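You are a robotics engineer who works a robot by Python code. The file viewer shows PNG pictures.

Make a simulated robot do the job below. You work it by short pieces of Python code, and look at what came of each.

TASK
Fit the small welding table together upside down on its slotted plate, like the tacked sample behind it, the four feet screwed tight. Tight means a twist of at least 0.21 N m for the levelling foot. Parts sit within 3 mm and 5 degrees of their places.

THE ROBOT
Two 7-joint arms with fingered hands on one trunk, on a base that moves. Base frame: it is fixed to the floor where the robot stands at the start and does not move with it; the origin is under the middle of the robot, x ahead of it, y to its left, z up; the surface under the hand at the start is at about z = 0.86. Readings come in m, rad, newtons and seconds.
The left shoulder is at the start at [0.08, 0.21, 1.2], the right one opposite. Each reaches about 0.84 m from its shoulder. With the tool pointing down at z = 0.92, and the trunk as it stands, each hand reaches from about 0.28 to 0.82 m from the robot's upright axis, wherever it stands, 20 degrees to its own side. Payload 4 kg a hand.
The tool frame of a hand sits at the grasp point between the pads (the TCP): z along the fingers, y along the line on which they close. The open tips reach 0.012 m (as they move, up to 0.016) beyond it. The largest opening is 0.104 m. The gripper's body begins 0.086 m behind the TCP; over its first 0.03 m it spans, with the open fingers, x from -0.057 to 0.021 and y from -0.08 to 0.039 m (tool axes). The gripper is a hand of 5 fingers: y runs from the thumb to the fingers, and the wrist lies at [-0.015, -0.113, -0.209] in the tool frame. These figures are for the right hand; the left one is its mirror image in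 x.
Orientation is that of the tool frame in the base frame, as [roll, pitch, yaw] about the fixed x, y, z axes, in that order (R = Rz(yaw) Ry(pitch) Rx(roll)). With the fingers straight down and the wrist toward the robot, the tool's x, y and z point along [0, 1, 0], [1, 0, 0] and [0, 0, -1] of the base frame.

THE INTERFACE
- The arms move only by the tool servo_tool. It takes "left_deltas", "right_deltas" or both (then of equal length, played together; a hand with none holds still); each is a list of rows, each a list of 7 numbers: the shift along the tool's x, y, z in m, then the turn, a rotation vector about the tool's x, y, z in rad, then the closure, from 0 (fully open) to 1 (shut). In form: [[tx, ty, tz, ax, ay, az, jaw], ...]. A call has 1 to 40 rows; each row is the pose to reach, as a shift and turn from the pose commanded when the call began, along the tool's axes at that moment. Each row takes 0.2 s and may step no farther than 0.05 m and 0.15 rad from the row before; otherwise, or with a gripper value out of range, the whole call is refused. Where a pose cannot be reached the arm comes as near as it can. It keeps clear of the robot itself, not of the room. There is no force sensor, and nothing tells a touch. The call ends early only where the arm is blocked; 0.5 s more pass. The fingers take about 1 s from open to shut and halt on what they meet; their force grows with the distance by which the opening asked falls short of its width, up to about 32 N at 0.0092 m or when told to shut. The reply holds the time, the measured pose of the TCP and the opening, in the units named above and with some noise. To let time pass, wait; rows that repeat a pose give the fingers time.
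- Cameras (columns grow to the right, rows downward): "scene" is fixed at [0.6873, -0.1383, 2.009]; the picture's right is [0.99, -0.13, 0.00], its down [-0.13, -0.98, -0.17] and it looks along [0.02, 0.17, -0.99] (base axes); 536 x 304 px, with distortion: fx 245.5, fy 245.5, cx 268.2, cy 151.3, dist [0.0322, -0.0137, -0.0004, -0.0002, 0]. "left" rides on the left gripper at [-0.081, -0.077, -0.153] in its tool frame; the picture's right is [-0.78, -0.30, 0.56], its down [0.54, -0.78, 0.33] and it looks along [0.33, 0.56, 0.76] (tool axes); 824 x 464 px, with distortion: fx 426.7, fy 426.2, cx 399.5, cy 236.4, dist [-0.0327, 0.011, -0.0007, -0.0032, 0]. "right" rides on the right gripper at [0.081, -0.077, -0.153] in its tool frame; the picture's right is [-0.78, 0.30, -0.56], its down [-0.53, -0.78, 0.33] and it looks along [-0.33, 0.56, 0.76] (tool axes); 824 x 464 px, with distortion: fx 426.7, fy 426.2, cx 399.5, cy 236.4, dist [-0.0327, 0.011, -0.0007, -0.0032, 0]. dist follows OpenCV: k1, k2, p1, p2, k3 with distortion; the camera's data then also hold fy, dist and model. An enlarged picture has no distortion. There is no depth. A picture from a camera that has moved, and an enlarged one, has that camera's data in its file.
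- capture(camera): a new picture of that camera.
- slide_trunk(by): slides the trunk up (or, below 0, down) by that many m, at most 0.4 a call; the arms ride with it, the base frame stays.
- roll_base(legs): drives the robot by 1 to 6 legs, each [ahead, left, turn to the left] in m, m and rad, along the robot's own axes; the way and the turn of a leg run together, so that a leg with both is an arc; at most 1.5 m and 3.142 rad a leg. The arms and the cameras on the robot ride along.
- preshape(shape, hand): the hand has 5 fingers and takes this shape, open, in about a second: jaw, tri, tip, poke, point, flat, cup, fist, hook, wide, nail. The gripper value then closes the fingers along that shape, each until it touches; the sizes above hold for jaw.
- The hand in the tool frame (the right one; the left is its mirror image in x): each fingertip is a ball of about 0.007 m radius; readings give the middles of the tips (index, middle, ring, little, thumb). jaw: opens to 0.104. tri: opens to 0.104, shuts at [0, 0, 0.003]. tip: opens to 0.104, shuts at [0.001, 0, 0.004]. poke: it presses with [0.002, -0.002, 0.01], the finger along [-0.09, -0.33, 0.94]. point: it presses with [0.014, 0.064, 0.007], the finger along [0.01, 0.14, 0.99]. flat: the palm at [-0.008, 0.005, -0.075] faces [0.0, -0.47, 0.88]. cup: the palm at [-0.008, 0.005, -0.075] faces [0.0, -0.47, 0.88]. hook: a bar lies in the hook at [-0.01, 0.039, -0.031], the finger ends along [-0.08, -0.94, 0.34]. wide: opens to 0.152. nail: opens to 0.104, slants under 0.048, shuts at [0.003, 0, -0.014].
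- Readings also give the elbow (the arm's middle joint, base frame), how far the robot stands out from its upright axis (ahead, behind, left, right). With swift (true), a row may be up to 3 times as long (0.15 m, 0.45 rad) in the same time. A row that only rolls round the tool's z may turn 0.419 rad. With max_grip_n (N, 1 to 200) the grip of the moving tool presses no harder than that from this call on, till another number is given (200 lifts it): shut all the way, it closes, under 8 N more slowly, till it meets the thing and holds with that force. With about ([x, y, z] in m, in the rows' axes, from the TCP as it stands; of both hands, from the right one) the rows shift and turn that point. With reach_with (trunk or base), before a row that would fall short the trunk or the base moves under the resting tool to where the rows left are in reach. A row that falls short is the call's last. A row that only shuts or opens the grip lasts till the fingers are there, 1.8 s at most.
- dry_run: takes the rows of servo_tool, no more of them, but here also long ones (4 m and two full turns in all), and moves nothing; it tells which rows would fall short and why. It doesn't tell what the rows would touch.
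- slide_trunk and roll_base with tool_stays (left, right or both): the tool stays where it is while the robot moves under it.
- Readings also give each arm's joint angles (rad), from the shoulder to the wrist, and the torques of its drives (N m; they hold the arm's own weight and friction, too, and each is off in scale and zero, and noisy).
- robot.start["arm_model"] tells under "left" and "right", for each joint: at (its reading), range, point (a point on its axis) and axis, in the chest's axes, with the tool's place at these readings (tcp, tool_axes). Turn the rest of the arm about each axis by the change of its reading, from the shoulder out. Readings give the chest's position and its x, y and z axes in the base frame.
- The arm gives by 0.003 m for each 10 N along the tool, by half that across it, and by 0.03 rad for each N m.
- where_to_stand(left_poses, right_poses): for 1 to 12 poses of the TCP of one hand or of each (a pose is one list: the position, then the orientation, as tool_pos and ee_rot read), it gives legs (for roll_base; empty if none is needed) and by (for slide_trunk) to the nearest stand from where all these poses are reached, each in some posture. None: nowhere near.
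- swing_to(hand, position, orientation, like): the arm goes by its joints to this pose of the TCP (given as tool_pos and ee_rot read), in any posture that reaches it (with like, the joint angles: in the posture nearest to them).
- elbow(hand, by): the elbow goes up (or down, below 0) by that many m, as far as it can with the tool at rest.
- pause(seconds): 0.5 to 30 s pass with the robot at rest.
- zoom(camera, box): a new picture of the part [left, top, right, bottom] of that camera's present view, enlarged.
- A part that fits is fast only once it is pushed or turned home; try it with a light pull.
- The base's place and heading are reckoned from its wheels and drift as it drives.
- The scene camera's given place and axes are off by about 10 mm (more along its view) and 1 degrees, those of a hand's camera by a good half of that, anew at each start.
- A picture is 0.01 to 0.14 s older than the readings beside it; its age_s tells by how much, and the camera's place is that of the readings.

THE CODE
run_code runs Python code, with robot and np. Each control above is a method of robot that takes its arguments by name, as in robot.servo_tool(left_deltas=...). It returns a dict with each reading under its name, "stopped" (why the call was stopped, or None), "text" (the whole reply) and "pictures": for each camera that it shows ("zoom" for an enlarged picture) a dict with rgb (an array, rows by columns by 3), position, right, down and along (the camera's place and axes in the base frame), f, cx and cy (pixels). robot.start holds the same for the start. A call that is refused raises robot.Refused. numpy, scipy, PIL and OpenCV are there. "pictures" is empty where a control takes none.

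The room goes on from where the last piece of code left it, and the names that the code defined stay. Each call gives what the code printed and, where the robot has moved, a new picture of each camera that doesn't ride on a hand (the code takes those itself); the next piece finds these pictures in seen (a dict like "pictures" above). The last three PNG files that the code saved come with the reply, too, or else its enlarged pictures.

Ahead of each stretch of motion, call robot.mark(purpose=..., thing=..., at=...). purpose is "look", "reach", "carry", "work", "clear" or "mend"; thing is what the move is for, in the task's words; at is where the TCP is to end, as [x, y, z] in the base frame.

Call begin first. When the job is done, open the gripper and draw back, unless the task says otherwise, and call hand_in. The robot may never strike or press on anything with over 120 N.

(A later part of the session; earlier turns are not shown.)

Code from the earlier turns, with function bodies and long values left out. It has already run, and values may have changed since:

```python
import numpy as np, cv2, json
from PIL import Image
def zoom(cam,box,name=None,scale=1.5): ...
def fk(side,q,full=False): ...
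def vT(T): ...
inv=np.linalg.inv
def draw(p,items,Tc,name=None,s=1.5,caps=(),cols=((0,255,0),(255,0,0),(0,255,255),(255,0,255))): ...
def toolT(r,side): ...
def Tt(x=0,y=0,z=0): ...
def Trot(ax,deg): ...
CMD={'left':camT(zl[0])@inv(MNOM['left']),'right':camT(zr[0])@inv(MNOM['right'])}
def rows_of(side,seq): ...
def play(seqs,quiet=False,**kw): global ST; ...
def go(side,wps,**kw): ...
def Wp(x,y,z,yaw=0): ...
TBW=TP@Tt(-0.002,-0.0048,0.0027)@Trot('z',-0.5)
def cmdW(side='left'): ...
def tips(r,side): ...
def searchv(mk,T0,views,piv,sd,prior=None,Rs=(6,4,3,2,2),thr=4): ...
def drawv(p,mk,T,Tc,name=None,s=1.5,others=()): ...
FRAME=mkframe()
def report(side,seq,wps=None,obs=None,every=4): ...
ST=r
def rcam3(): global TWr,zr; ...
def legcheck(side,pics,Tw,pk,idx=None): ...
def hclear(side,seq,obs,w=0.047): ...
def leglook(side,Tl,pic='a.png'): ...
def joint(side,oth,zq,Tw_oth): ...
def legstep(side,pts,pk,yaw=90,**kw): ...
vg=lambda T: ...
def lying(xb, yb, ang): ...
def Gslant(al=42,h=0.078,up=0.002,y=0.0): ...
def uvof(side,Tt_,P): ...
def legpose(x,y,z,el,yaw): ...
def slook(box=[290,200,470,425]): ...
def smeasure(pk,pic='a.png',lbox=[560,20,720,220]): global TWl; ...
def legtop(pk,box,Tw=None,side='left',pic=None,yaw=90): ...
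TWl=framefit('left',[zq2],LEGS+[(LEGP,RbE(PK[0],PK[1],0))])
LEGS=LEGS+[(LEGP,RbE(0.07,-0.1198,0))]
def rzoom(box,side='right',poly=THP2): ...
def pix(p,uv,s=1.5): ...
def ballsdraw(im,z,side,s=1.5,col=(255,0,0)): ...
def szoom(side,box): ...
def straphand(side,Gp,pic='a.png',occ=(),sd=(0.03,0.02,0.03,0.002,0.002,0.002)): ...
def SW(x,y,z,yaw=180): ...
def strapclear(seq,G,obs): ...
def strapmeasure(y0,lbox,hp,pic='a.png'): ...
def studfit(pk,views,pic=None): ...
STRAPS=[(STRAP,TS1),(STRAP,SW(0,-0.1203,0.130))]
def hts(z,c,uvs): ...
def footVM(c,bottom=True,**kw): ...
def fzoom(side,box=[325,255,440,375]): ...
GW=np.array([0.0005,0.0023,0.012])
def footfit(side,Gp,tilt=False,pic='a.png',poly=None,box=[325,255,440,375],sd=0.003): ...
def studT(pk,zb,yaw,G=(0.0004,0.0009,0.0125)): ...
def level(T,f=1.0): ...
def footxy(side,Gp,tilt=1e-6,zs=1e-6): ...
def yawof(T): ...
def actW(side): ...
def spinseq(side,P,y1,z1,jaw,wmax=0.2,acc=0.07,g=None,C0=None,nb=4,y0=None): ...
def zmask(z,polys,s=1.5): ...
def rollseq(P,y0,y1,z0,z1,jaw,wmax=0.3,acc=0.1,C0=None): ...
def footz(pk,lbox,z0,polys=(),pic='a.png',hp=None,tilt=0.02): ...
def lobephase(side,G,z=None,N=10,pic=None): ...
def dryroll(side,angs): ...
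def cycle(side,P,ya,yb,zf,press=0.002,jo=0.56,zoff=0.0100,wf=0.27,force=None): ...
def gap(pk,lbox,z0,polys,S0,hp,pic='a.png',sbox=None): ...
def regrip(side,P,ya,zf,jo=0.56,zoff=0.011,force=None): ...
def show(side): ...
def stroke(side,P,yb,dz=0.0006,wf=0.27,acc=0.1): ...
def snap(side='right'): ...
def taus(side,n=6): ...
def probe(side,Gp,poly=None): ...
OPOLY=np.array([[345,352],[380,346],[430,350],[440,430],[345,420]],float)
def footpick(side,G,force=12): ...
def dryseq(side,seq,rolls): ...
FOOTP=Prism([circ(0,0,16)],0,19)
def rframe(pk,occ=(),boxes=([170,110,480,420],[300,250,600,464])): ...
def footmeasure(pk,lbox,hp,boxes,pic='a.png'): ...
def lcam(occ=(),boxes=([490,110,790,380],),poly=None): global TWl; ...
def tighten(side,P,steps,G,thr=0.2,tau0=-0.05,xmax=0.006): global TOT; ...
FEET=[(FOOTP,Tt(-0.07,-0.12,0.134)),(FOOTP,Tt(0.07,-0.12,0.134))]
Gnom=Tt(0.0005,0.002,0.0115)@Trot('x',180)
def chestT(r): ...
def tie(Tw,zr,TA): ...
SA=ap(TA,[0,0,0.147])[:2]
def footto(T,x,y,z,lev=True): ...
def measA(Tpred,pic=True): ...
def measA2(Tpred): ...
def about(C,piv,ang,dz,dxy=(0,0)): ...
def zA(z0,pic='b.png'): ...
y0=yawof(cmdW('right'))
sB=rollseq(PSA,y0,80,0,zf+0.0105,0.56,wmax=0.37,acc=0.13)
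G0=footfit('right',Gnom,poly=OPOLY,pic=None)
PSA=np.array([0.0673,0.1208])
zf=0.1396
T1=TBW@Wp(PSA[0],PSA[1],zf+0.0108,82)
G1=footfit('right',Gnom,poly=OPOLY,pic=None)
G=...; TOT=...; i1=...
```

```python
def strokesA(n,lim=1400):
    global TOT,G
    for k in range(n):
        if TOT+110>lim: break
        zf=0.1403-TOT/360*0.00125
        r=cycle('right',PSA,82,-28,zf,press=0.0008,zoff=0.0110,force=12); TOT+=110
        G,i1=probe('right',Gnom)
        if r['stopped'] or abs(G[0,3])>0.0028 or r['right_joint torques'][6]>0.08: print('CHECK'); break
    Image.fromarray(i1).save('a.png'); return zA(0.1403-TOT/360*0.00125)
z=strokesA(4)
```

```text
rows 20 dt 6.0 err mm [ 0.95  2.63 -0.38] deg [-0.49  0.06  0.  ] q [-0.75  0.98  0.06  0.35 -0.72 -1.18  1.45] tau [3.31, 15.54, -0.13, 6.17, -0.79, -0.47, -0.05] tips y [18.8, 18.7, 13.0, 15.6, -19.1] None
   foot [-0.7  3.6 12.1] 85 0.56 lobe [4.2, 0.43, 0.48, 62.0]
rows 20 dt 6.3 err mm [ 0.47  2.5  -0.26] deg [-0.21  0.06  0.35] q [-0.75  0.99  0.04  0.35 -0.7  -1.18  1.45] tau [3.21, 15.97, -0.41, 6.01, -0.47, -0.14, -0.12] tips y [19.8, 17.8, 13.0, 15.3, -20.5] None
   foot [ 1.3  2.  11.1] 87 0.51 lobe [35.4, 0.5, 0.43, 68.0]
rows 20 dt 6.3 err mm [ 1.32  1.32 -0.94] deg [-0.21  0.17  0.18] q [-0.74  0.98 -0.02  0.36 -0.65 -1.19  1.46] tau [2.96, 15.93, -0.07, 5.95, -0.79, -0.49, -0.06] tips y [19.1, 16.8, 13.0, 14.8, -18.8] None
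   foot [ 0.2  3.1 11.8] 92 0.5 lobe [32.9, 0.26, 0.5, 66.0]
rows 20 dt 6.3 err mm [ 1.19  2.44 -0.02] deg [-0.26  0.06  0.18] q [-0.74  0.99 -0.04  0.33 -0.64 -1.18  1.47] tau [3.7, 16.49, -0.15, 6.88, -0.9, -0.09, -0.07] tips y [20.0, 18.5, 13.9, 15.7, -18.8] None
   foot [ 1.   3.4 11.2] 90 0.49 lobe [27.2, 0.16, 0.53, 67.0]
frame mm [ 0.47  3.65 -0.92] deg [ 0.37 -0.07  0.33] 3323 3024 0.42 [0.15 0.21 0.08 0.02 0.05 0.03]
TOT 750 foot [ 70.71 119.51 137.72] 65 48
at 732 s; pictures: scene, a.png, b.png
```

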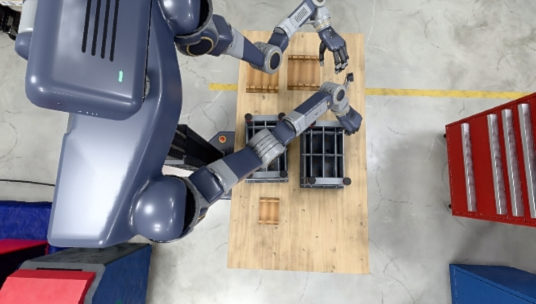

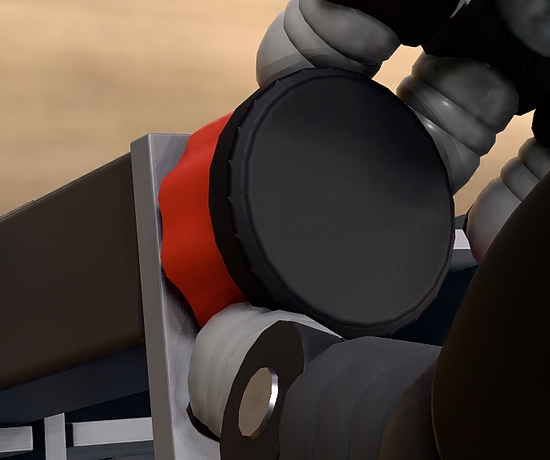

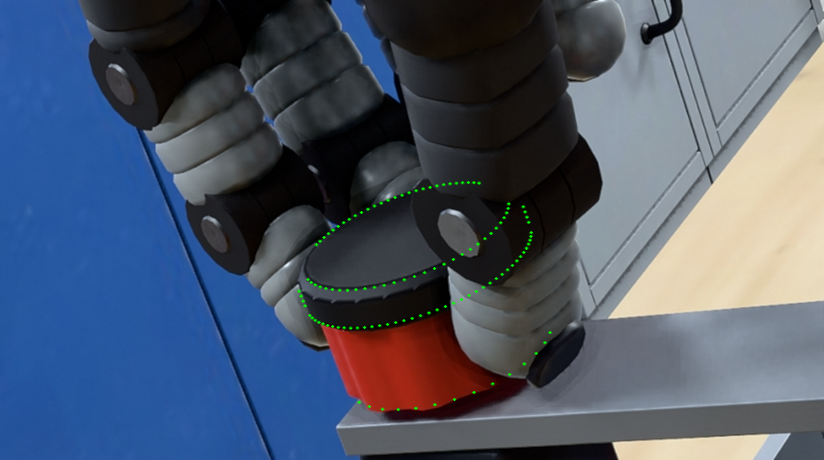

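```python
PSA=np.array([0.0675,0.1209]); z=strokesA(5)
```

```text
rows 20 dt 6.5 err mm [ 0.71  2.42 -0.5 ] deg [-0.32  0.29  0.  ] q [-0.72  0.98 -0.09  0.36 -0.59 -1.19  1.47] tau [3.13, 15.59, 0.2, 6.12, -0.51, -0.42, -0.14] tips y [19.0, 17.4, 11.6, 14.3, -19.5] None
   foot [-0.1  2.7 11.8] 90 0.41 lobe [24.4, 0.28, 0.42, 65.0]
rows 20 dt 6.9 err mm [-0.9   2.16  0.31] deg [-0.03  0.06  0.12] q [-0.71  0.98 -0.13  0.36 -0.55 -1.19  1.47] tau [3.04, 17.79, 0.01, 7.25, -1.06, 0.1, 0.05] tips y [19.7, 18.0, 13.8, 15.3, -19.0] None
   foot [-0.3  4.2 11.9] 95 0.56 lobe [17.4, 0.38, 0.49, 66.0]
rows 20 dt 6.7 err mm [ 0.07  2.41 -1.67] deg [-0.03  0.06  0.  ] q [-0.7   0.98 -0.18  0.35 -0.51 -1.19  1.48] tau [3.42, 15.63, 0.26, 6.5, -0.78, -0.28, -0.1] tips y [19.1, 17.8, 14.1, 14.8, -18.8] None
   foot [ 0.3  3.2 12. ] 92 0.44 lobe [15.7, 0.54, 0.42, 65.0]
rows 20 dt 6.3 err mm [ 0.27  2.51 -1.55] deg [-0.15  0.    0.12] q [-0.7   0.99 -0.22  0.35 -0.48 -1.2   1.49] tau [2.53, 15.09, 0.36, 5.76, -0.4, -0.32, -0.13] tips y [17.7, 17.8, 12.9, 14.8, -20.2] None
   foot [-0.5  2.5 12.1] 87 0.43 lobe [15.7, 0.57, 0.27, 64.0]
rows 20 dt 6.3 err mm [-0.06  2.9  -0.23] deg [-0.15  0.17  0.  ] q [-0.69  0.98 -0.26  0.35 -0.44 -1.2   1.49] tau [3.83, 16.51, 0.2, 5.79, -1.04, -0.16, -0.07] tips y [18.2, 16.8, 12.9, 14.8, -20.2] None
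   foot [ 1.6  2.6 10.9] 92 0.47 lobe [11.8, 0.51, 0.39, 69.0]
frame mm [ 0.51  3.35 -0.99] deg [ 0.37 -0.07  0.33] 3313 3016 0.42 [0.16 0.21 0.09 0.02 0.06 0.03]
TOT 1300 foot [ 69.84 119.51 136.21] 68 53
at 765 s; pictures: scene, a.png, b.png
```

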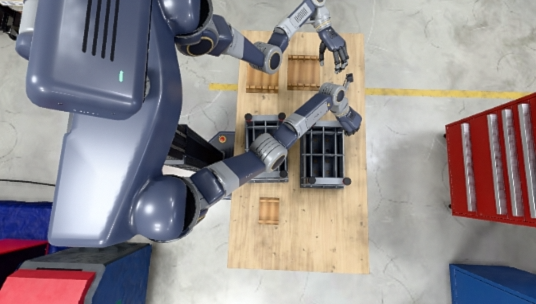

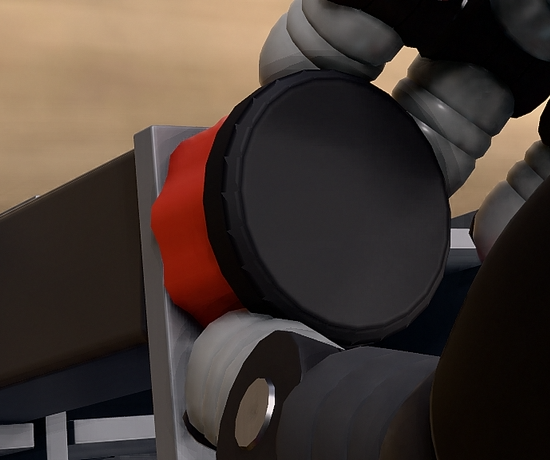

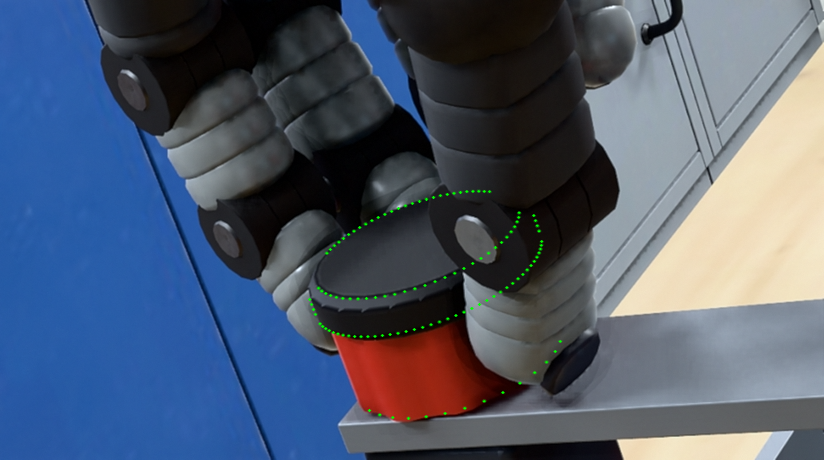

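```python
z=strokesA(1,lim=1420)
r=regrip('right',PSA,80,0.1350,zoff=0.0108,force=32); G,i1=probe('right',Gnom); print(tips(ST,'right'))
if abs(G[0,3])<0.002:
    r=stroke('right',PSA,5,dz=0.0004); TOT+=75; G,i2=probe('right',G); print(TOT,tips(ST,'right'))
    Image.fromarray(np.hstack([i1,i2])).save('a.png'); z=zA(0.1353)
```

```text
rows 20 dt 6.2 err mm [-1.    2.36  0.09] deg [-0.21  0.17  0.18] q [-0.68  0.99 -0.31  0.35 -0.41 -1.2   1.51] tau [3.42, 15.26, 0.65, 5.77, -0.78, -0.44, -0.03] tips y [18.9, 16.8, 12.9, 14.8, -18.2] None
   foot [ 0.9  3.  11.1] 89 0.45 lobe [11.7, 0.63, 0.28, 65.0]
frame mm [ 0.73  3.43 -1.16] deg [ 0.36 -0.06  0.32] 3321 3021 0.43 [0.16 0.22 0.09 0.02 0.06 0.03]
TOT 1410 foot [ 69.41 119.51 136.01] 69 52
t 775.8 yaw 80 err mm [-1.06  0.99 -0.7 ] deg [-0.44 -0.23  0.12] q [-0.33  1.   -0.36  0.33  0.94 -0.98 -1.21] tau [3.29, 15.6, 1.49, 6.62, 0.6, -0.06, -0.03] tips y [17.4, 15.3, 9.2, 11.2, -20.2] None
   foot [ 0.5  1.1 10.3] 80 0.62 lobe [11.6, 0.65, 0.24, 65.0]
[[6.6, 17.4, 3.9], [-10.9, 15.3, 4.2], [-27.9, 9.2, -0.1], [-43.0, 11.2, -12.0], [-0.2, -20.2, 2.6]]
t 778.5 yaw 5 err mm [ 0.2   1.53 -0.5 ] deg [-0.61  0.06  0.  ] q [-0.48  0.76 -0.42  0.76 -0.2  -1.    0.86] tau [1.64, 14.93, 1.09, 6.89, 0.18, 0.34, 0.0] tips y [17.6, 12.9, 9.2, 11.2, -19.1] None
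   foot [ 3.5  1.8 10.3] 75 0.57 lobe [1.6, 0.63, 0.3, 72.0]
1485 [[4.0, 17.6, 3.7], [-12.1, 12.9, 3.6], [-27.9, 9.2, -0.1], [-43.0, 11.2, -12.0], [1.0, -19.1, 1.8]]
frame mm [ 0.52  3.2  -1.18] deg [ 0.34 -0.06  0.31] 3306 3026 0.41 [0.15 0.2  0.08 0.02 0.05 0.03]
TOT 1485 foot [ 70.38 119.51 134.71] 79 67
at 779 s; pictures: scene, a.png, b.png
```

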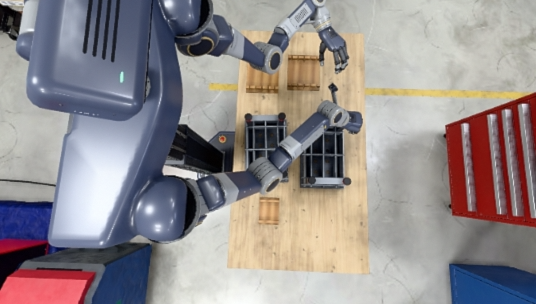

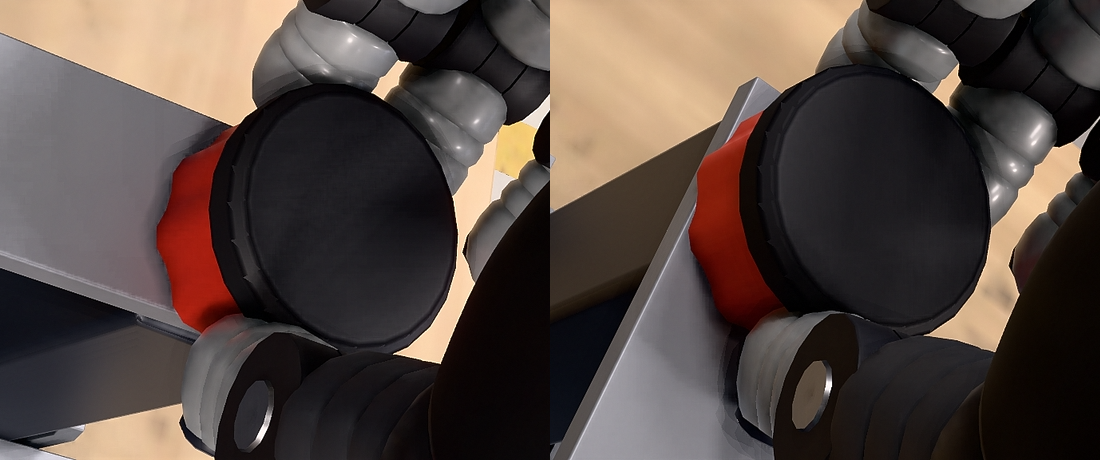

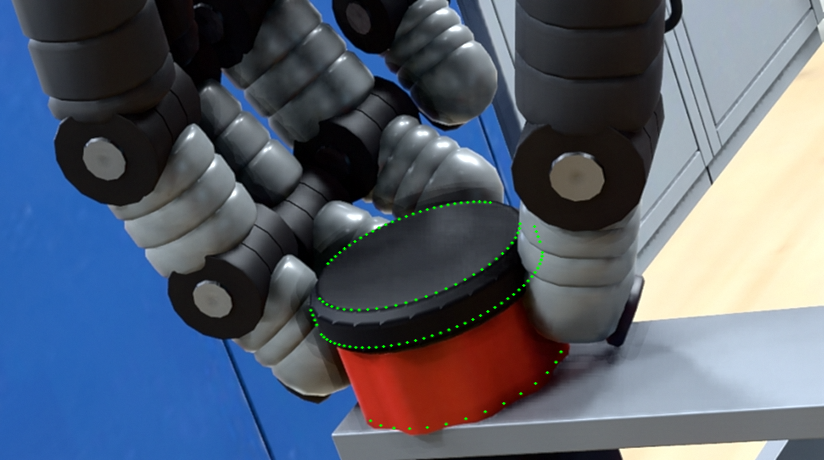

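```python
P2=PSA+np.array([0.0,0.0012])
G=tighten('right',P2,[15,15],G,thr=0.17,xmax=0.0048)
```

```text
TOT 1500 t 779.7 yaw -10 err mm [-0.74  2.96 -0.35] deg [-0.61  0.06 -0.1 ] q [-0.57  0.84 -0.4   0.62 -0.31 -1.1   1.18] tau [2.48, 16.07, 1.16, 7.08, -0.31, 0.63, 0.1] tips y [18.7, 12.6, 9.2, 11.2, -19.1] None
   thumb [1.0, -19.1, 1.8]
   foot [4.4 1.2 9.6] 72 0.87 lobe [4.5, 0.59, 0.25, 69.0]
TOT 1515 t 780.8 yaw -25 err mm [0.03 2.34 0.1 ] deg [-0.49  0.    0.2 ] q [-0.66  0.97 -0.38  0.39 -0.36 -1.19  1.47] tau [2.11, 17.57, 0.65, 7.06, -0.57, -0.01, -0.07] tips y [16.7, 13.3, 9.2, 11.2, -18.1] None
   thumb [-4.5, -18.1, 1.2]
   foot [2.9 1.  9.3] 72 0.82 lobe [24.9, 0.5, 0.11, 83.0]
at 781 s; pictures: scene, a.png
```

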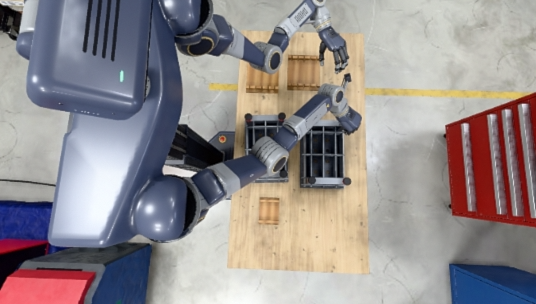

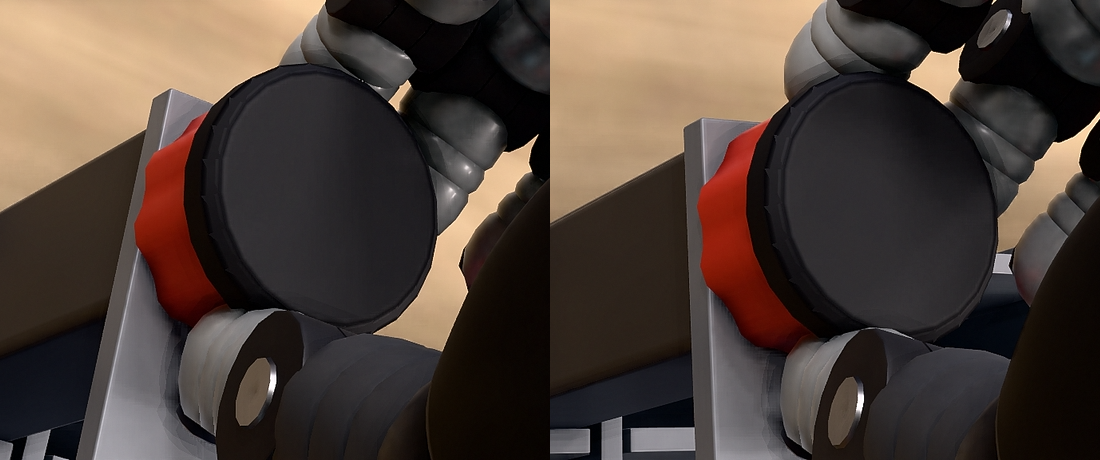

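```python
def backto(ya,P,z):
    y0=yawof(cmdW('right')); sB=rollseq(P,y0,ya,0,z,0.56,wmax=0.37,acc=0.13); sB[-1]=(sB[-1][0],0.63); sB[-2]=(sB[-2][0],0.59)
    r=play({'right':[(CMD['right'],0.56)]+sB},quiet=True); show('right')
    G=footfit('right',Gnom,poly=OPOLY); lp=lobephase('right',G); ya2=yawof(actW('right'))
    print('lobe',lp,'W phase (falls=tighter)',round((ya2-lp[0])%36,1),'foot W',np.round((actW('right')@Tt(*(G[:3,3]-GW)))[:3,3]*1e3,1)); return G
G=backto(45,PSA+np.array([0.0003,0]),0.1455); z=zA(0.1345)
```

```text
t 784.1 yaw 45 err mm [-2.47  0.77  1.  ] deg [-0.21 -0.17  0.41] q [-0.31  0.77 -0.45  0.76  0.43 -0.84 -0.21] tau [2.49, 15.19, 1.9, 6.95, 0.33, 0.68, -0.09] tips y [25.9, 26.2, 27.3, 28.7, -26.9] None
foot in hand mm [ 1.88  3.13 11.  ] deg [180.  -0.   0.] 106 97 0.33 [0.   0.   0.   0.03 0.03 0.05]
lobe (np.float64(24.1), np.float64(0.5), np.float64(0.06), 83) W phase (falls=tighter) 20.5 foot W [ 69.7 121.3 145.5]
frame mm [ 0.54  3.5  -1.12] deg [ 0.36 -0.08  0.33] 3253 2989 0.39 [0.14 0.19 0.08 0.02 0.04 0.03]
TOT 1515 foot [ 69.28 119.51 135.43] 86 68
at 784 s; pictures: scene, a.png, b.png
```

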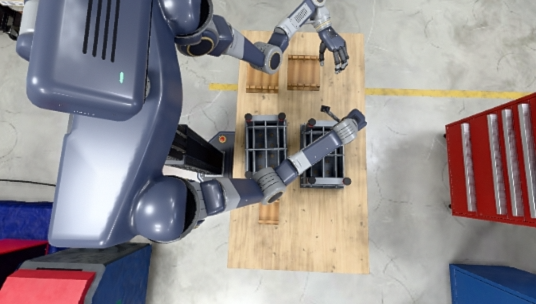

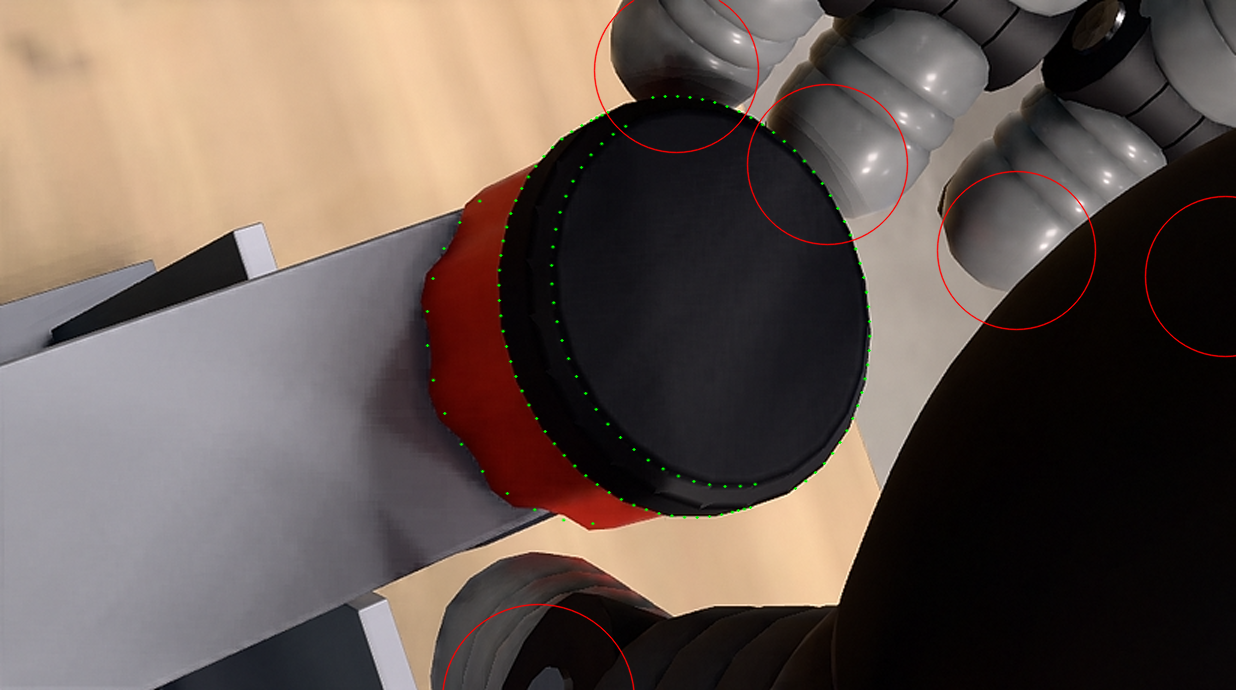

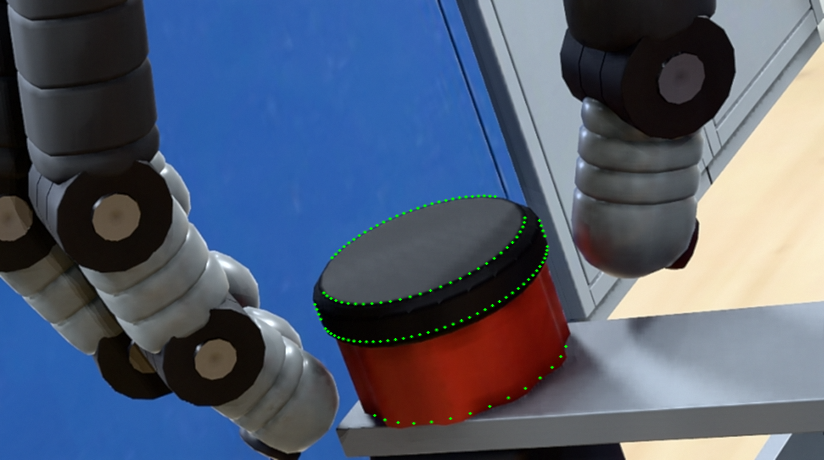

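```python
Tn=CMD['right']@Tt(0.0016,0.0006,-0.0003); P3=(inv(TBW)@Tn)[:2,3]; print(P3)
r=play({'right':[(Tn,0.63),(Tn,1)]},quiet=True,max_grip_n=32); show('right'); print(tips(r,'right')); G,i1=probe('right',Gnom)
G=tighten('right',P3,[14,10],G,thr=0.25,xmax=0.004)
```

```text
[0.0671 0.1225]
t 785.4 yaw 45 err mm [-1.37  1.19  0.3 ] deg [-0.21 -0.17  0.41] q [-0.31  0.77 -0.45  0.76  0.43 -0.83 -0.2 ] tau [3.52, 14.5, 1.77, 7.2, 0.08, 0.64, -0.06] tips y [16.9, 17.0, 11.4, 13.9, -20.5] None
[[6.4, 16.9, 3.6], [-10.7, 17.0, 4.6], [-28.0, 11.4, -0.5], [-41.6, 13.9, -12.4], [-0.5, -20.5, 2.1]]
   foot [-0.5  0.8 10.6] 63 0.38 lobe [21.1, 0.3, 0.41, 67.0]
TOT 1529 t 786.5 yaw 31 err mm [-1.06  1.27 -0.15] deg [-0.32 -0.06  0.05] q [-0.36  0.74 -0.44  0.81  0.18 -0.85  0.19] tau [3.29, 16.24, 1.89, 8.31, -0.2, 0.92, -0.07] tips y [16.8, 17.0, 10.5, 12.9, -17.9] None
   thumb [-0.5, -17.9, 2.4]
   foot [ 0.1  3.  10.2] 81 0.45 lobe [14.8, 0.51, 0.37, 67.0]
TOT 1539 t 787.7 yaw 21 err mm [-1.16  2.08  0.02] deg [-0.66  0.11 -0.04] q [-0.4   0.74 -0.43  0.8   0.01 -0.89  0.46] tau [3.35, 16.47, 1.96, 7.06, -0.42, 0.94, -0.08] tips y [17.5, 17.0, 10.5, 12.9, -18.5] None
   thumb [0.0, -18.5, 2.7]
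   foot [ 0.1  2.6 10.2] 77 0.52 lobe [18.1, 0.56, 0.31, 63.0]
at 788 s; pictures: scene, a.png
```

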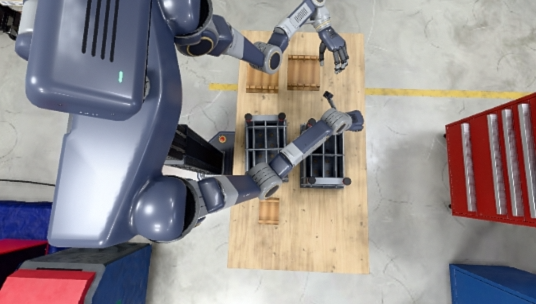

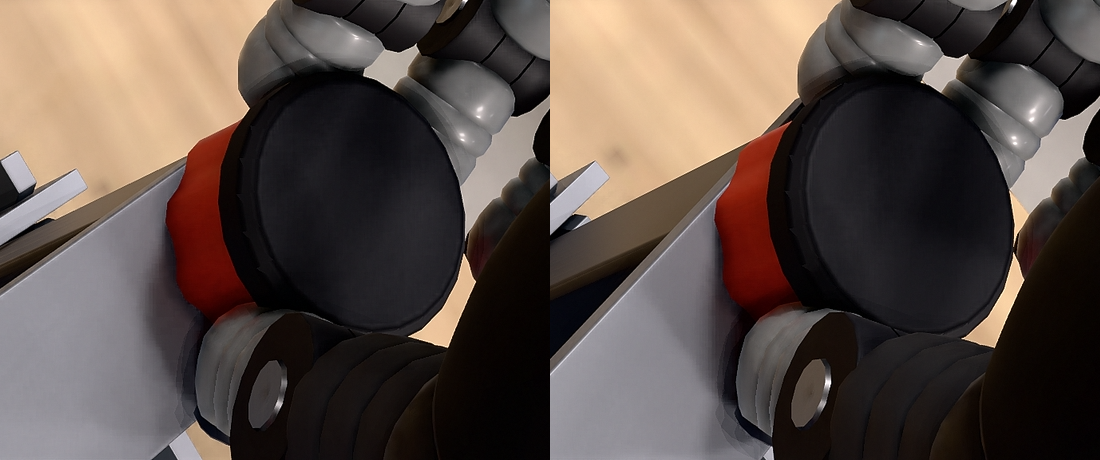

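```python
def tighten2(P,steps,G,thr=0.2):
    global TOT
    ims=[]
    for st in steps:
        C0=cmdW('right'); y=yawof(C0)
        sq=rollseq(P,y,y-st,0,C0[2,3]-st/360*0.00125,1,wmax=0.25,acc=0.1) if st>9 else [(TBW@Wp(P[0],P[1],C0[2,3],y-st),1)]
        r=play({'right':sq},quiet=True); TOT+=st; print('TOT',round(TOT),end=' '); show('right'); th=tips(r,'right'); print('   tips',th); G,i1=probe('right',G); ims.append(i1)
        if r['right_joint torques'][6]+0.06>thr or G[0,3]<-0.003 or G[0,3]>0.004 or th[4][0]<-3.5 or r['right_gripper_width']<0.015: break
    Image.fromarray(np.hstack(ims[-3:])).save('a.png'); return G
G=tighten2(P3,[15,15,15],G,thr=0.12)
```

```text
TOT 1554 t 788.7 yaw 6 err mm [-0.38  2.3  -0.14] deg [-0.66  0.29  0.2 ] q [-0.48  0.76 -0.41  0.76 -0.19 -0.99  0.84] tau [3.37, 17.4, 1.58, 7.88, -0.9, 0.79, 0.05] tips y [17.7, 17.0, 10.5, 12.9, -18.9] None
   tips [[5.2, 17.7, 5.4], [-12.3, 17.0, 4.0], [-27.9, 10.5, 0.5], [-41.3, 12.9, -11.3], [1.2, -18.9, 1.5]]
   foot [ 0.2  2.4 10.1] 73 0.51 lobe [22.5, 0.55, 0.22, 58.0]
TOT 1569 t 790.6 yaw -9 err mm [0.04 2.07 0.11] deg [-0.26  0.    0.21] q [-0.57  0.84 -0.39  0.63 -0.3  -1.1   1.16] tau [2.9, 18.36, 1.02, 8.31, -0.96, 0.39, -0.04] tips y [15.1, 17.4, 10.5, 12.9, -18.0] None
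   tips [[10.9, 15.1, 4.0], [-11.8, 17.4, 4.4], [-27.9, 10.5, 0.5], [-41.3, 12.9, -11.3], [-2.1, -18.0, 2.2]]
   foot [ 0.2  3.1 10.1] 87 0.52 lobe [10.6, 0.52, 0.32, 69.0]
TOT 1584 t 791.8 yaw -24 err mm [ 5.46  5.8  -2.84] deg [-0.89  0.34 -0.18] q [-0.65  0.96 -0.37  0.42 -0.36 -1.18  1.44] tau [1.17, 12.25, 1.23, 5.52, 0.6, -1.37, -0.29] tips y [5.9, 13.3, 8.8, 10.6, 0.9] None
   tips [[2.6, 5.9, 2.2], [-8.7, 13.3, 2.4], [-28.1, 8.8, 1.6], [-43.2, 10.6, -11.6], [8.0, 0.9, -2.9]]
   foot [ 4.1 -1.3  3.1] 22 0.74 lobe None
at 792 s; pictures: scene, a.png
```

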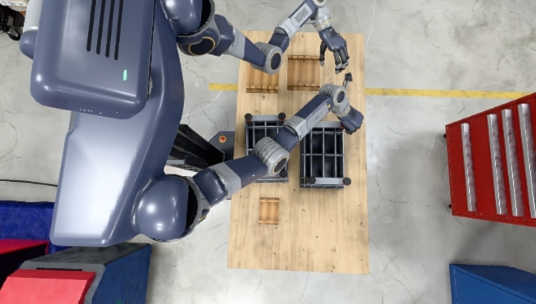

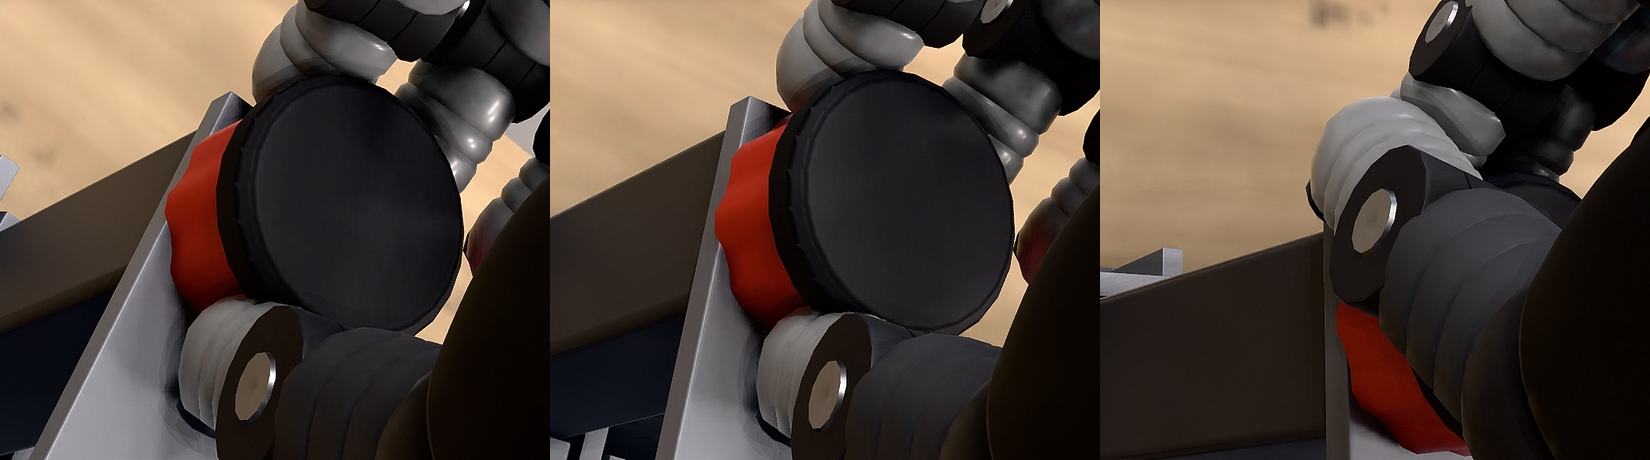

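```python
C0=CMD['right']
T1=C0@Tt(0.005,0.008,0); T2=C0@Tt(0.009,0.015,-0.004); T3=C0@Tt(0.009,0.016,-0.015); T4=C0@Tt(0.005,0.012,-0.026); T5=C0@Tt(0.001,0.004,-0.032)@Trot('z',-5)
sq=[(T1@Trot('z',-2),1),(T2@Trot('z',-5),1),(T3@Trot('z',-10),1),(T4@Trot('z',-17),0.9),(T5@Trot('z',-19),0.7),(C0@Tt(0,0,-0.031)@Trot('z',-31),0.56)]
txt=robot.dry_run(right_deltas=rows_of('right',sq))['text']; print(txt[:200]); assert txt.startswith('every')
robot.mark(purpose='mend',thing='levelling foot',at=[float(v) for v in sq[-1][0][:3,3]])
r=play({'right':sq}); show('right'); print(tips(r,'right'))
G=footfit('right',Tt(0,0,0.030)@Gnom,box=[300,275,415,380],poly=OPOLY); lp=lobephase('right',G,z=zoom('right',[300,275,415,380])); ya2=yawof(actW('right'))
print('lobe',lp,'W phase (falls=tighter)',round((ya2-lp[0])%36,1),'foot W',np.round((actW('right')@Tt(*(G[:3,3]-GW)))[:3,3]*1e3,1))
z=zA(0.1345); zs=lcam(); draw(zs[0],[(FRAME,np.eye(4))]+LEGS+STRAPS+FEET+[(FOOTP,Tt(0.07,0.12,0.134))],TWl,'c.png',1.5,cols=((0,255,0),));
```

```text
every row is in reach
right fingertips at the last pose, as now bent (base frame): [[1.038, 0.086, 1.042], [1.042, 0.074, 1.041], [1.036, 0.057, 1.044], [1.037, 0.042, 1.056], [1.033, 0.093, 1.048]]
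t 794.4 right rows 6 err mm [-0.97  1.32 -1.34] deg [-0.15 -0.11  0.11] open 0.0437 elbowW [-0.258 -0.12   0.365] q [-0.48, 0.768, -0.377, 0.855, -0.171, -1.082, 0.756] chest 1.4593
t 794.4 yaw 7 err mm [-0.97  1.32 -1.34] deg [-0.15 -0.11  0.11] q [-0.48  0.77 -0.38  0.86 -0.17 -1.08  0.76] tau [2.86, 14.42, 1.13, 6.93, -0.4, 0.43, -0.04] tips y [30.0, 29.5, 29.8, 32.0, -30.7] None
[[5.3, 30.0, 4.5], [-10.9, 29.5, 4.3], [-28.2, 29.8, 0.5], [-42.2, 32.0, -11.7], [0.5, -30.7, 2.6]]
foot in hand mm [ 0.09  2.68 42.79] deg [180.  -0.   0.] 93 82 0.47 [0.   0.   0.   0.05 0.05 0.11]
lobe (np.float64(7.9), np.float64(0.49), np.float64(0.06), 83) W phase (falls=tighter) 35.0 foot W [ 69.  121.2 147.1]
frame mm [ 0.45  3.18 -1.21] deg [ 0.31 -0.11  0.35] 3338 3131 0.39 [0.14 0.19 0.07 0.01 0.04 0.03]
TOT 1584 foot [ 69.81 119.51 135.05] 105 66
frame mm [ 0.45  3.19 -1.2 ] deg [ 0.3  -0.11  0.35] 3330 3134 0.38 [0.13 0.18 0.07 0.01 0.04 0.03]
at 794 s; pictures: scene, a.png, b.png, c.png
```

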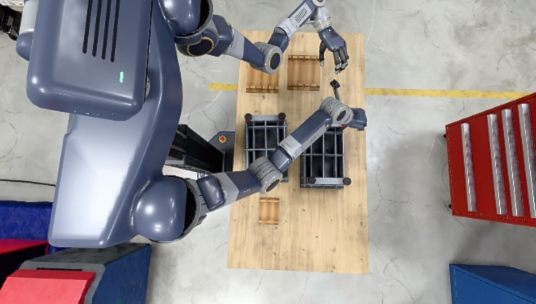

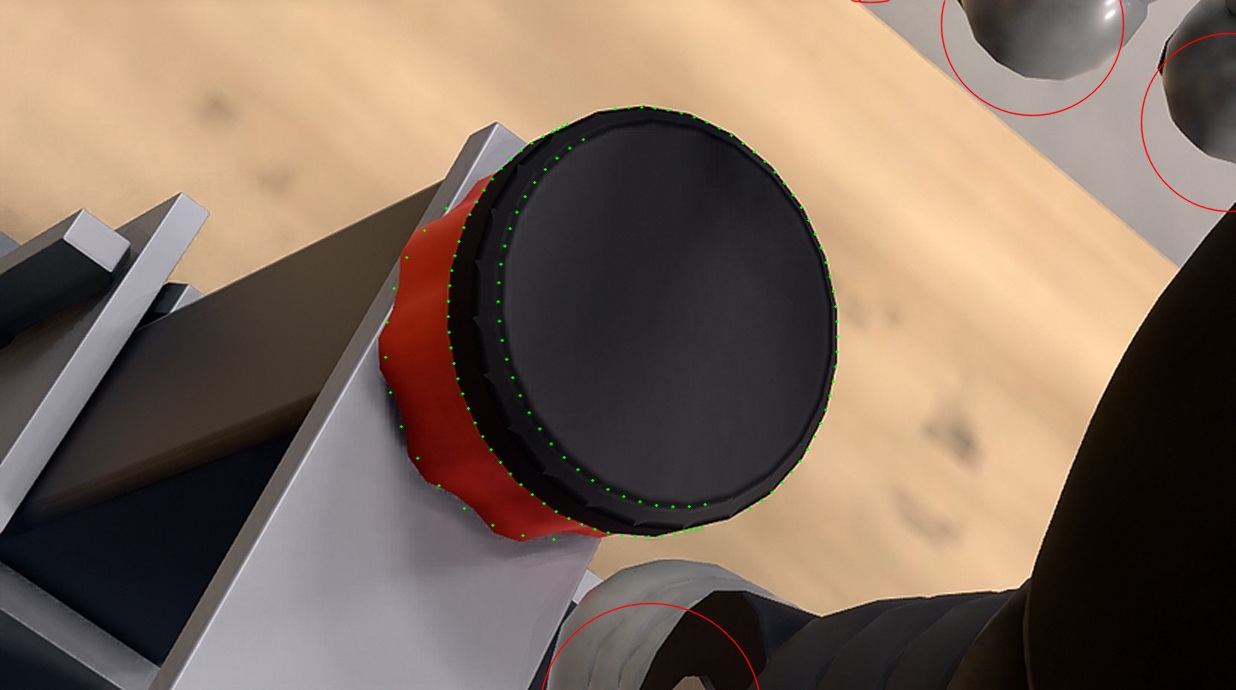

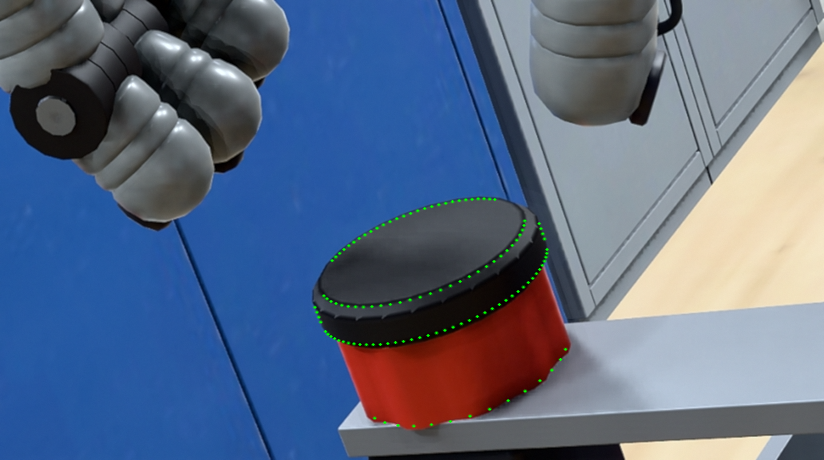

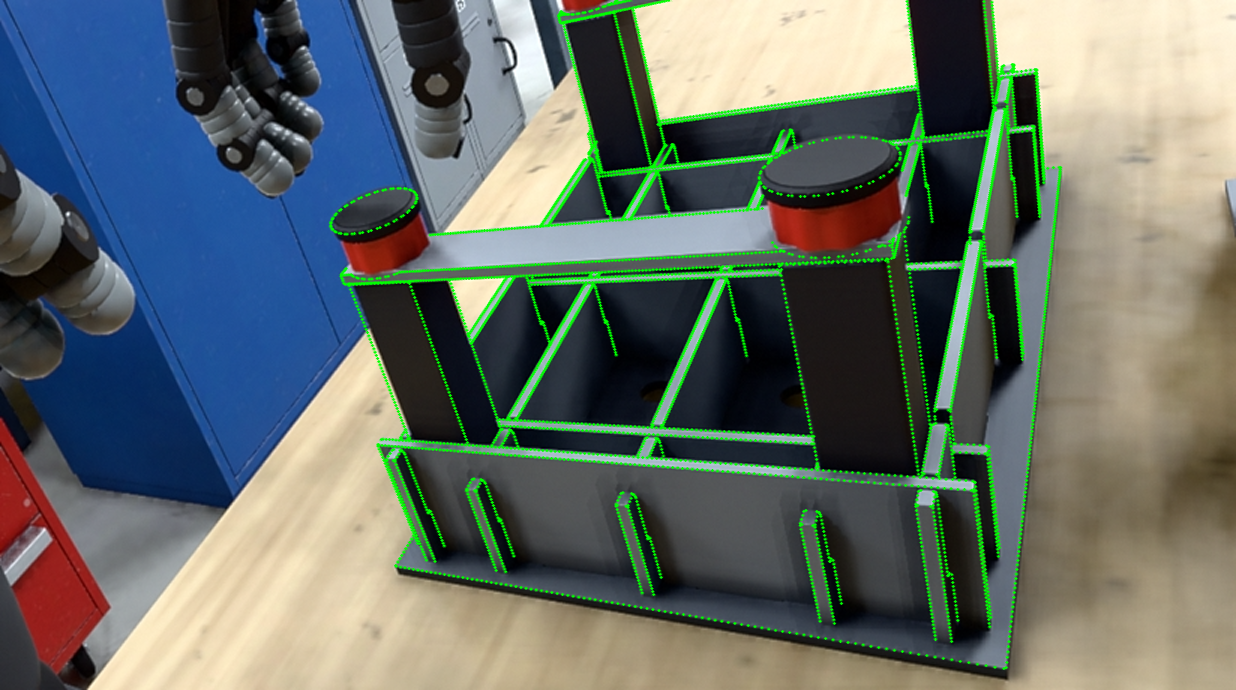

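```python
P4=np.array([0.0674,0.1213]); Tg=TBW@Wp(P4[0],P4[1],0.1468,48)
sq=go('right',[(Tg,0.62)],v=0.014,acc=0.007,vend=0.004); print(len(sq))
robot.mark(purpose='mend',thing='levelling foot',at=[float(v) for v in Tg[:3,3]])
r=play({'right':sq},quiet=True); show('right')
def openlook():
    G=footfit('right',Gnom,poly=OPOLY); lp=lobephase('right',G); ya2=yawof(actW('right'))
    print('lobe',lp,'W phase (falls=tighter)',round((ya2-lp[0])%36,1),'foot W',np.round((actW('right')@Tt(*(G[:3,3]-GW)))[:3,3]*1e3,1)); return G
G=openlook()
q=np.array(ST['right_joint angles']); p,Rc,Pj,Aj=fk('right',q,True); J=np.r_[np.cross(Aj,p-Pj).T,Aj.T]; Jt=np.r_[Rc.T@J[:3],Rc.T@J[3:]]; print(np.round(Jt,3))
```

```text
9
t 796.8 yaw 48 err mm [-2.99  0.67  0.2 ] deg [-0.15 -0.11 -0.03] q [-0.32  0.78 -0.4   0.74  0.46 -0.85 -0.32] tau [3.25, 13.88, 1.55, 6.95, 0.27, 0.49, -0.01] tips y [26.5, 26.6, 28.2, 29.6, -27.7] None
foot in hand mm [ 1.54  2.58 11.85] deg [180.  -0.   0.] 110 100 0.38 [0.   0.   0.   0.03 0.03 0.06]
lobe (np.float64(12.9), np.float64(0.51), np.float64(0.06), 83) W phase (falls=tighter) 35.1 foot W [ 69.5 120.7 146.8]
[[-0.577 -0.216 -0.139  0.065  0.192 -0.074  0.035]
 [-0.153  0.391  0.041  0.22   0.051  0.202  0.012]
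 [ 0.001 -0.577 -0.1   -0.393 -0.041 -0.104 -0.009]
 [ 0.003 -0.876 -0.336 -0.942 -0.236 -0.95  -0.   ]
 [-0.005 -0.483  0.61  -0.203  0.967 -0.25   0.602]
 [ 1.     0.     0.717 -0.269  0.096  0.189  0.799]]
at 797 s; pictures: scene, a.png
```

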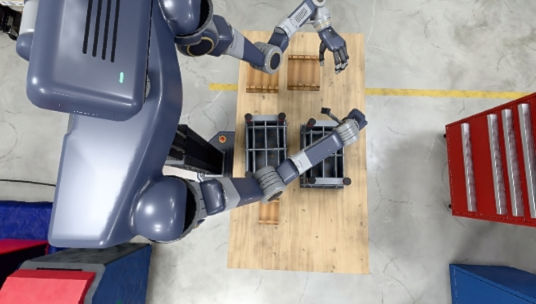

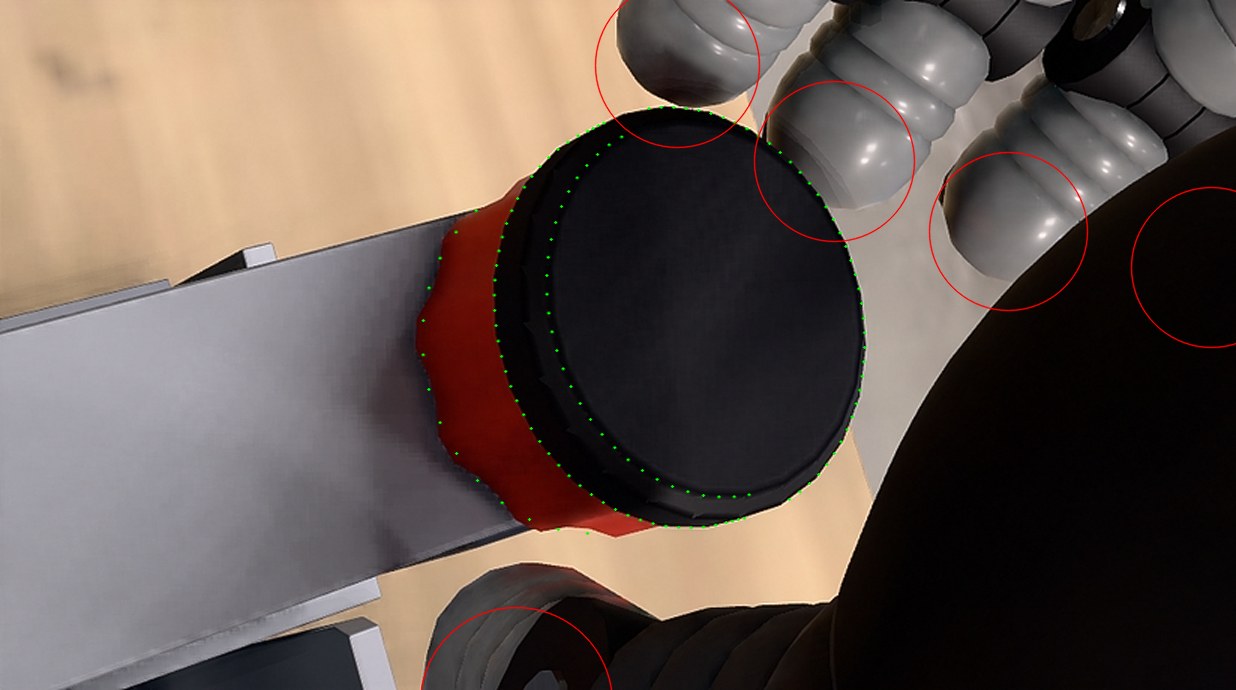

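```python
def avgtau(n=12):
    ts=[];qs=[];Ts=[]
    for k in range(n):
        r=robot.capture(camera='right'); ts.append(r['right_joint torques']); qs.append(r['right_joint angles']); Ts.append(vT(inv(CMD['right'])@toolT(r,'right')))
    ts=np.array(ts); return dict(t=ts.mean(0),sd=ts.std(0),q=np.mean(qs,0),e=np.mean(Ts,0),esd=np.std(Ts,0))
def Jtool(q):
    p,Rc,Pj,Aj=fk('right',q,True); J=np.r_[np.cross(Aj,p-Pj).T,Aj.T]; return np.r_[Rc.T@J[:3],Rc.T@J[3:]]
Fg=np.array([0,0,-16.0]); wg=np.r_[Fg,np.cross([-0.01,-0.07,-0.14],Fg)]
def wrench(a,b):
    J=Jtool(a['q']); dt=a['t']-b['t']-(J-Jtool(b['q'])).T@wg
    sg=np.array([0.6,1.0,0.4,0.5,0.1,0.1,0.02]); pri=np.array([10,10,10,0.15,0.05,2.0])
    A=np.r_[J.T/sg[:,None],np.diag(1/pri)]; w=np.linalg.lstsq(A,np.r_[dt/sg,np.zeros(6)],rcond=None)[0]; sd=np.sqrt(np.diag(np.linalg.inv(A.T@A)))
    print('   dtau',np.round(dt,2),'F',np.round(w[:3],1),'M',np.round(w[3:],3),'sdMz %.3f'%sd[5],'res',np.round(dt-J.T@w,2),'de',np.round((a['e']-b['e'])*1e3,1)); return w
b0=avgtau(); print(np.round(b0['t'],2),np.round(b0['sd'],3),np.round(b0['esd']*1e3,2))
Tn=CMD['right']@Tt(0.0005,0.0002,0); P4=(inv(TBW)@Tn)[:2,3]
robot.mark(purpose='work',thing='levelling foot',at=[float(v) for v in Tn[:3,3]])
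r=play({'right':[(Tn,1)]},quiet=True,max_grip_n=32); print(tips(r,'right')); G,i1=probe('right',Gnom); a0=avgtau(8); wrench(a0,b0)
G=tighten2(P4,[10],G); a1=avgtau(8); wrench(a1,b0);
```

```text
Traceback (most recent call last):
  File "code332", line 14, in <module>
    b0=avgtau(); print(np.round(b0['t'],2),np.round(b0['sd'],3),np.round(b0['esd']*1e3,2))
  File "code332", line 4, in avgtau
    r=robot.capture(camera='right'); ts.append(r['right_joint torques']); qs.append(r['right_joint angles']); Ts.append(vT(inv(CMD['right'])@toolT(r,'right')))
                                               ~^^^^^^^^^^^^^^^^^^^^^^^
KeyError: 'right_joint torques'
at 797 s; pictures: none, as the robot has not moved
```

```python
r=robot.capture(camera='right'); print(r.keys()); print(r['text'][:600])
r=robot.dry_run(right_deltas=[[0,0,0,0,0,0,0.62]]); print(r.keys())
```

```text
dict_keys(['stopped', 'text', 'taken', 'pictures'])
taken
dict_keys(['stopped', 'text', 'every row is in reach', 'right fingertips at the last pose, as now bent (base frame)', 'pictures'])
at 797 s; pictures: scene
```

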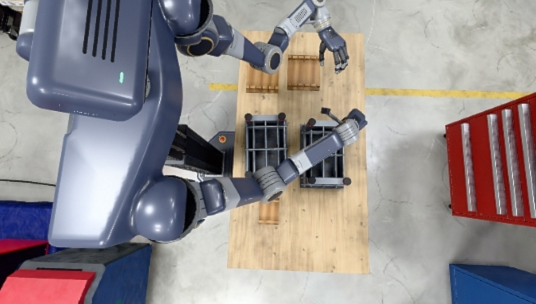

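```python
def avgtau(n=3):
    rs=[ST]+[robot.pause(seconds=0.5) for k in range(n)]
    ts=np.array([r['right_joint torques'] for r in rs]); Ts=[vT(inv(CMD['right'])@toolT(r,'right')) for r in rs]
    return dict(t=ts.mean(0),sd=ts.std(0),q=np.mean([r['right_joint angles'] for r in rs],0),e=np.mean(Ts,0),esd=np.std(Ts,0))
b0=avgtau(4); print(np.round(b0['t'],2),np.round(b0['sd'],3),np.round(b0['esd']*1e3,2))
Tn=CMD['right']@Tt(0.0005,0.0002,0); P4=(inv(TBW)@Tn)[:2,3]
robot.mark(purpose='work',thing='levelling foot',at=[float(v) for v in Tn[:3,3]])
r=play({'right':[(Tn,1)]},quiet=True,max_grip_n=32); show('right'); print(tips(r,'right')); G,i1=probe('right',Gnom)
G=tighten2(P4,[10],G); a1=avgtau(3); wrench(a1,b0);
```

```text
[ 2.92 14.53  1.7   7.02  0.35  0.58 -0.04] [0.172 0.348 0.099 0.075 0.042 0.046 0.014] [0.4  0.   0.8  0.06 0.2  0.19]
t 800.3 yaw 48 err mm [-1.92 -0.08  0.5 ] deg [-0.15 -0.11 -0.03] q [-0.32  0.78 -0.4   0.74  0.47 -0.85 -0.32] tau [3.22, 16.42, 2.29, 7.75, 0.32, 1.2, -0.08] tips y [20.2, 17.0, 12.9, 14.1, -17.9] None
[[6.0, 20.2, 4.3], [-11.0, 17.0, 3.6], [-27.4, 12.9, 1.3], [-43.4, 14.1, -12.5], [0.2, -17.9, 2.7]]
   foot [ 0.7  3.3 11.2] 74 0.44 lobe [11.0, 0.62, 0.3, 67.0]
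TOT 1594 t 801.3 yaw 38 err mm [-1.33  0.22  1.47] deg [-0.15  0.   -0.29] q [-0.34  0.75 -0.43  0.79  0.3  -0.84 -0.03] tau [4.2, 17.02, 2.48, 8.23, -0.43, 1.23, 0.05] tips y [18.9, 18.0, 12.7, 14.1, -18.0] None
   tips [[4.1, 18.9, 4.0], [-11.1, 18.0, 4.5], [-28.0, 12.7, 0.3], [-43.4, 14.1, -12.5], [-4.5, -18.0, 2.1]]
   foot [-0.8  3.6 11. ] 78 0.4 lobe [4.0, 0.56, 0.3, 73.0]
   dtau [ 0.98  2.95  0.76  0.91 -0.44  0.6   0.08] F [-2.3  1.6 -2.5] M [ 0.02  -0.007  0.152] sdMz 0.045 res [-0.45  0.53 -0.01 -0.07 -0.04 -0.01  0.  ] de [-3.3  2.3 -3.4  1.5  0.2  0.8]
at 803 s; pictures: scene, a.png
```

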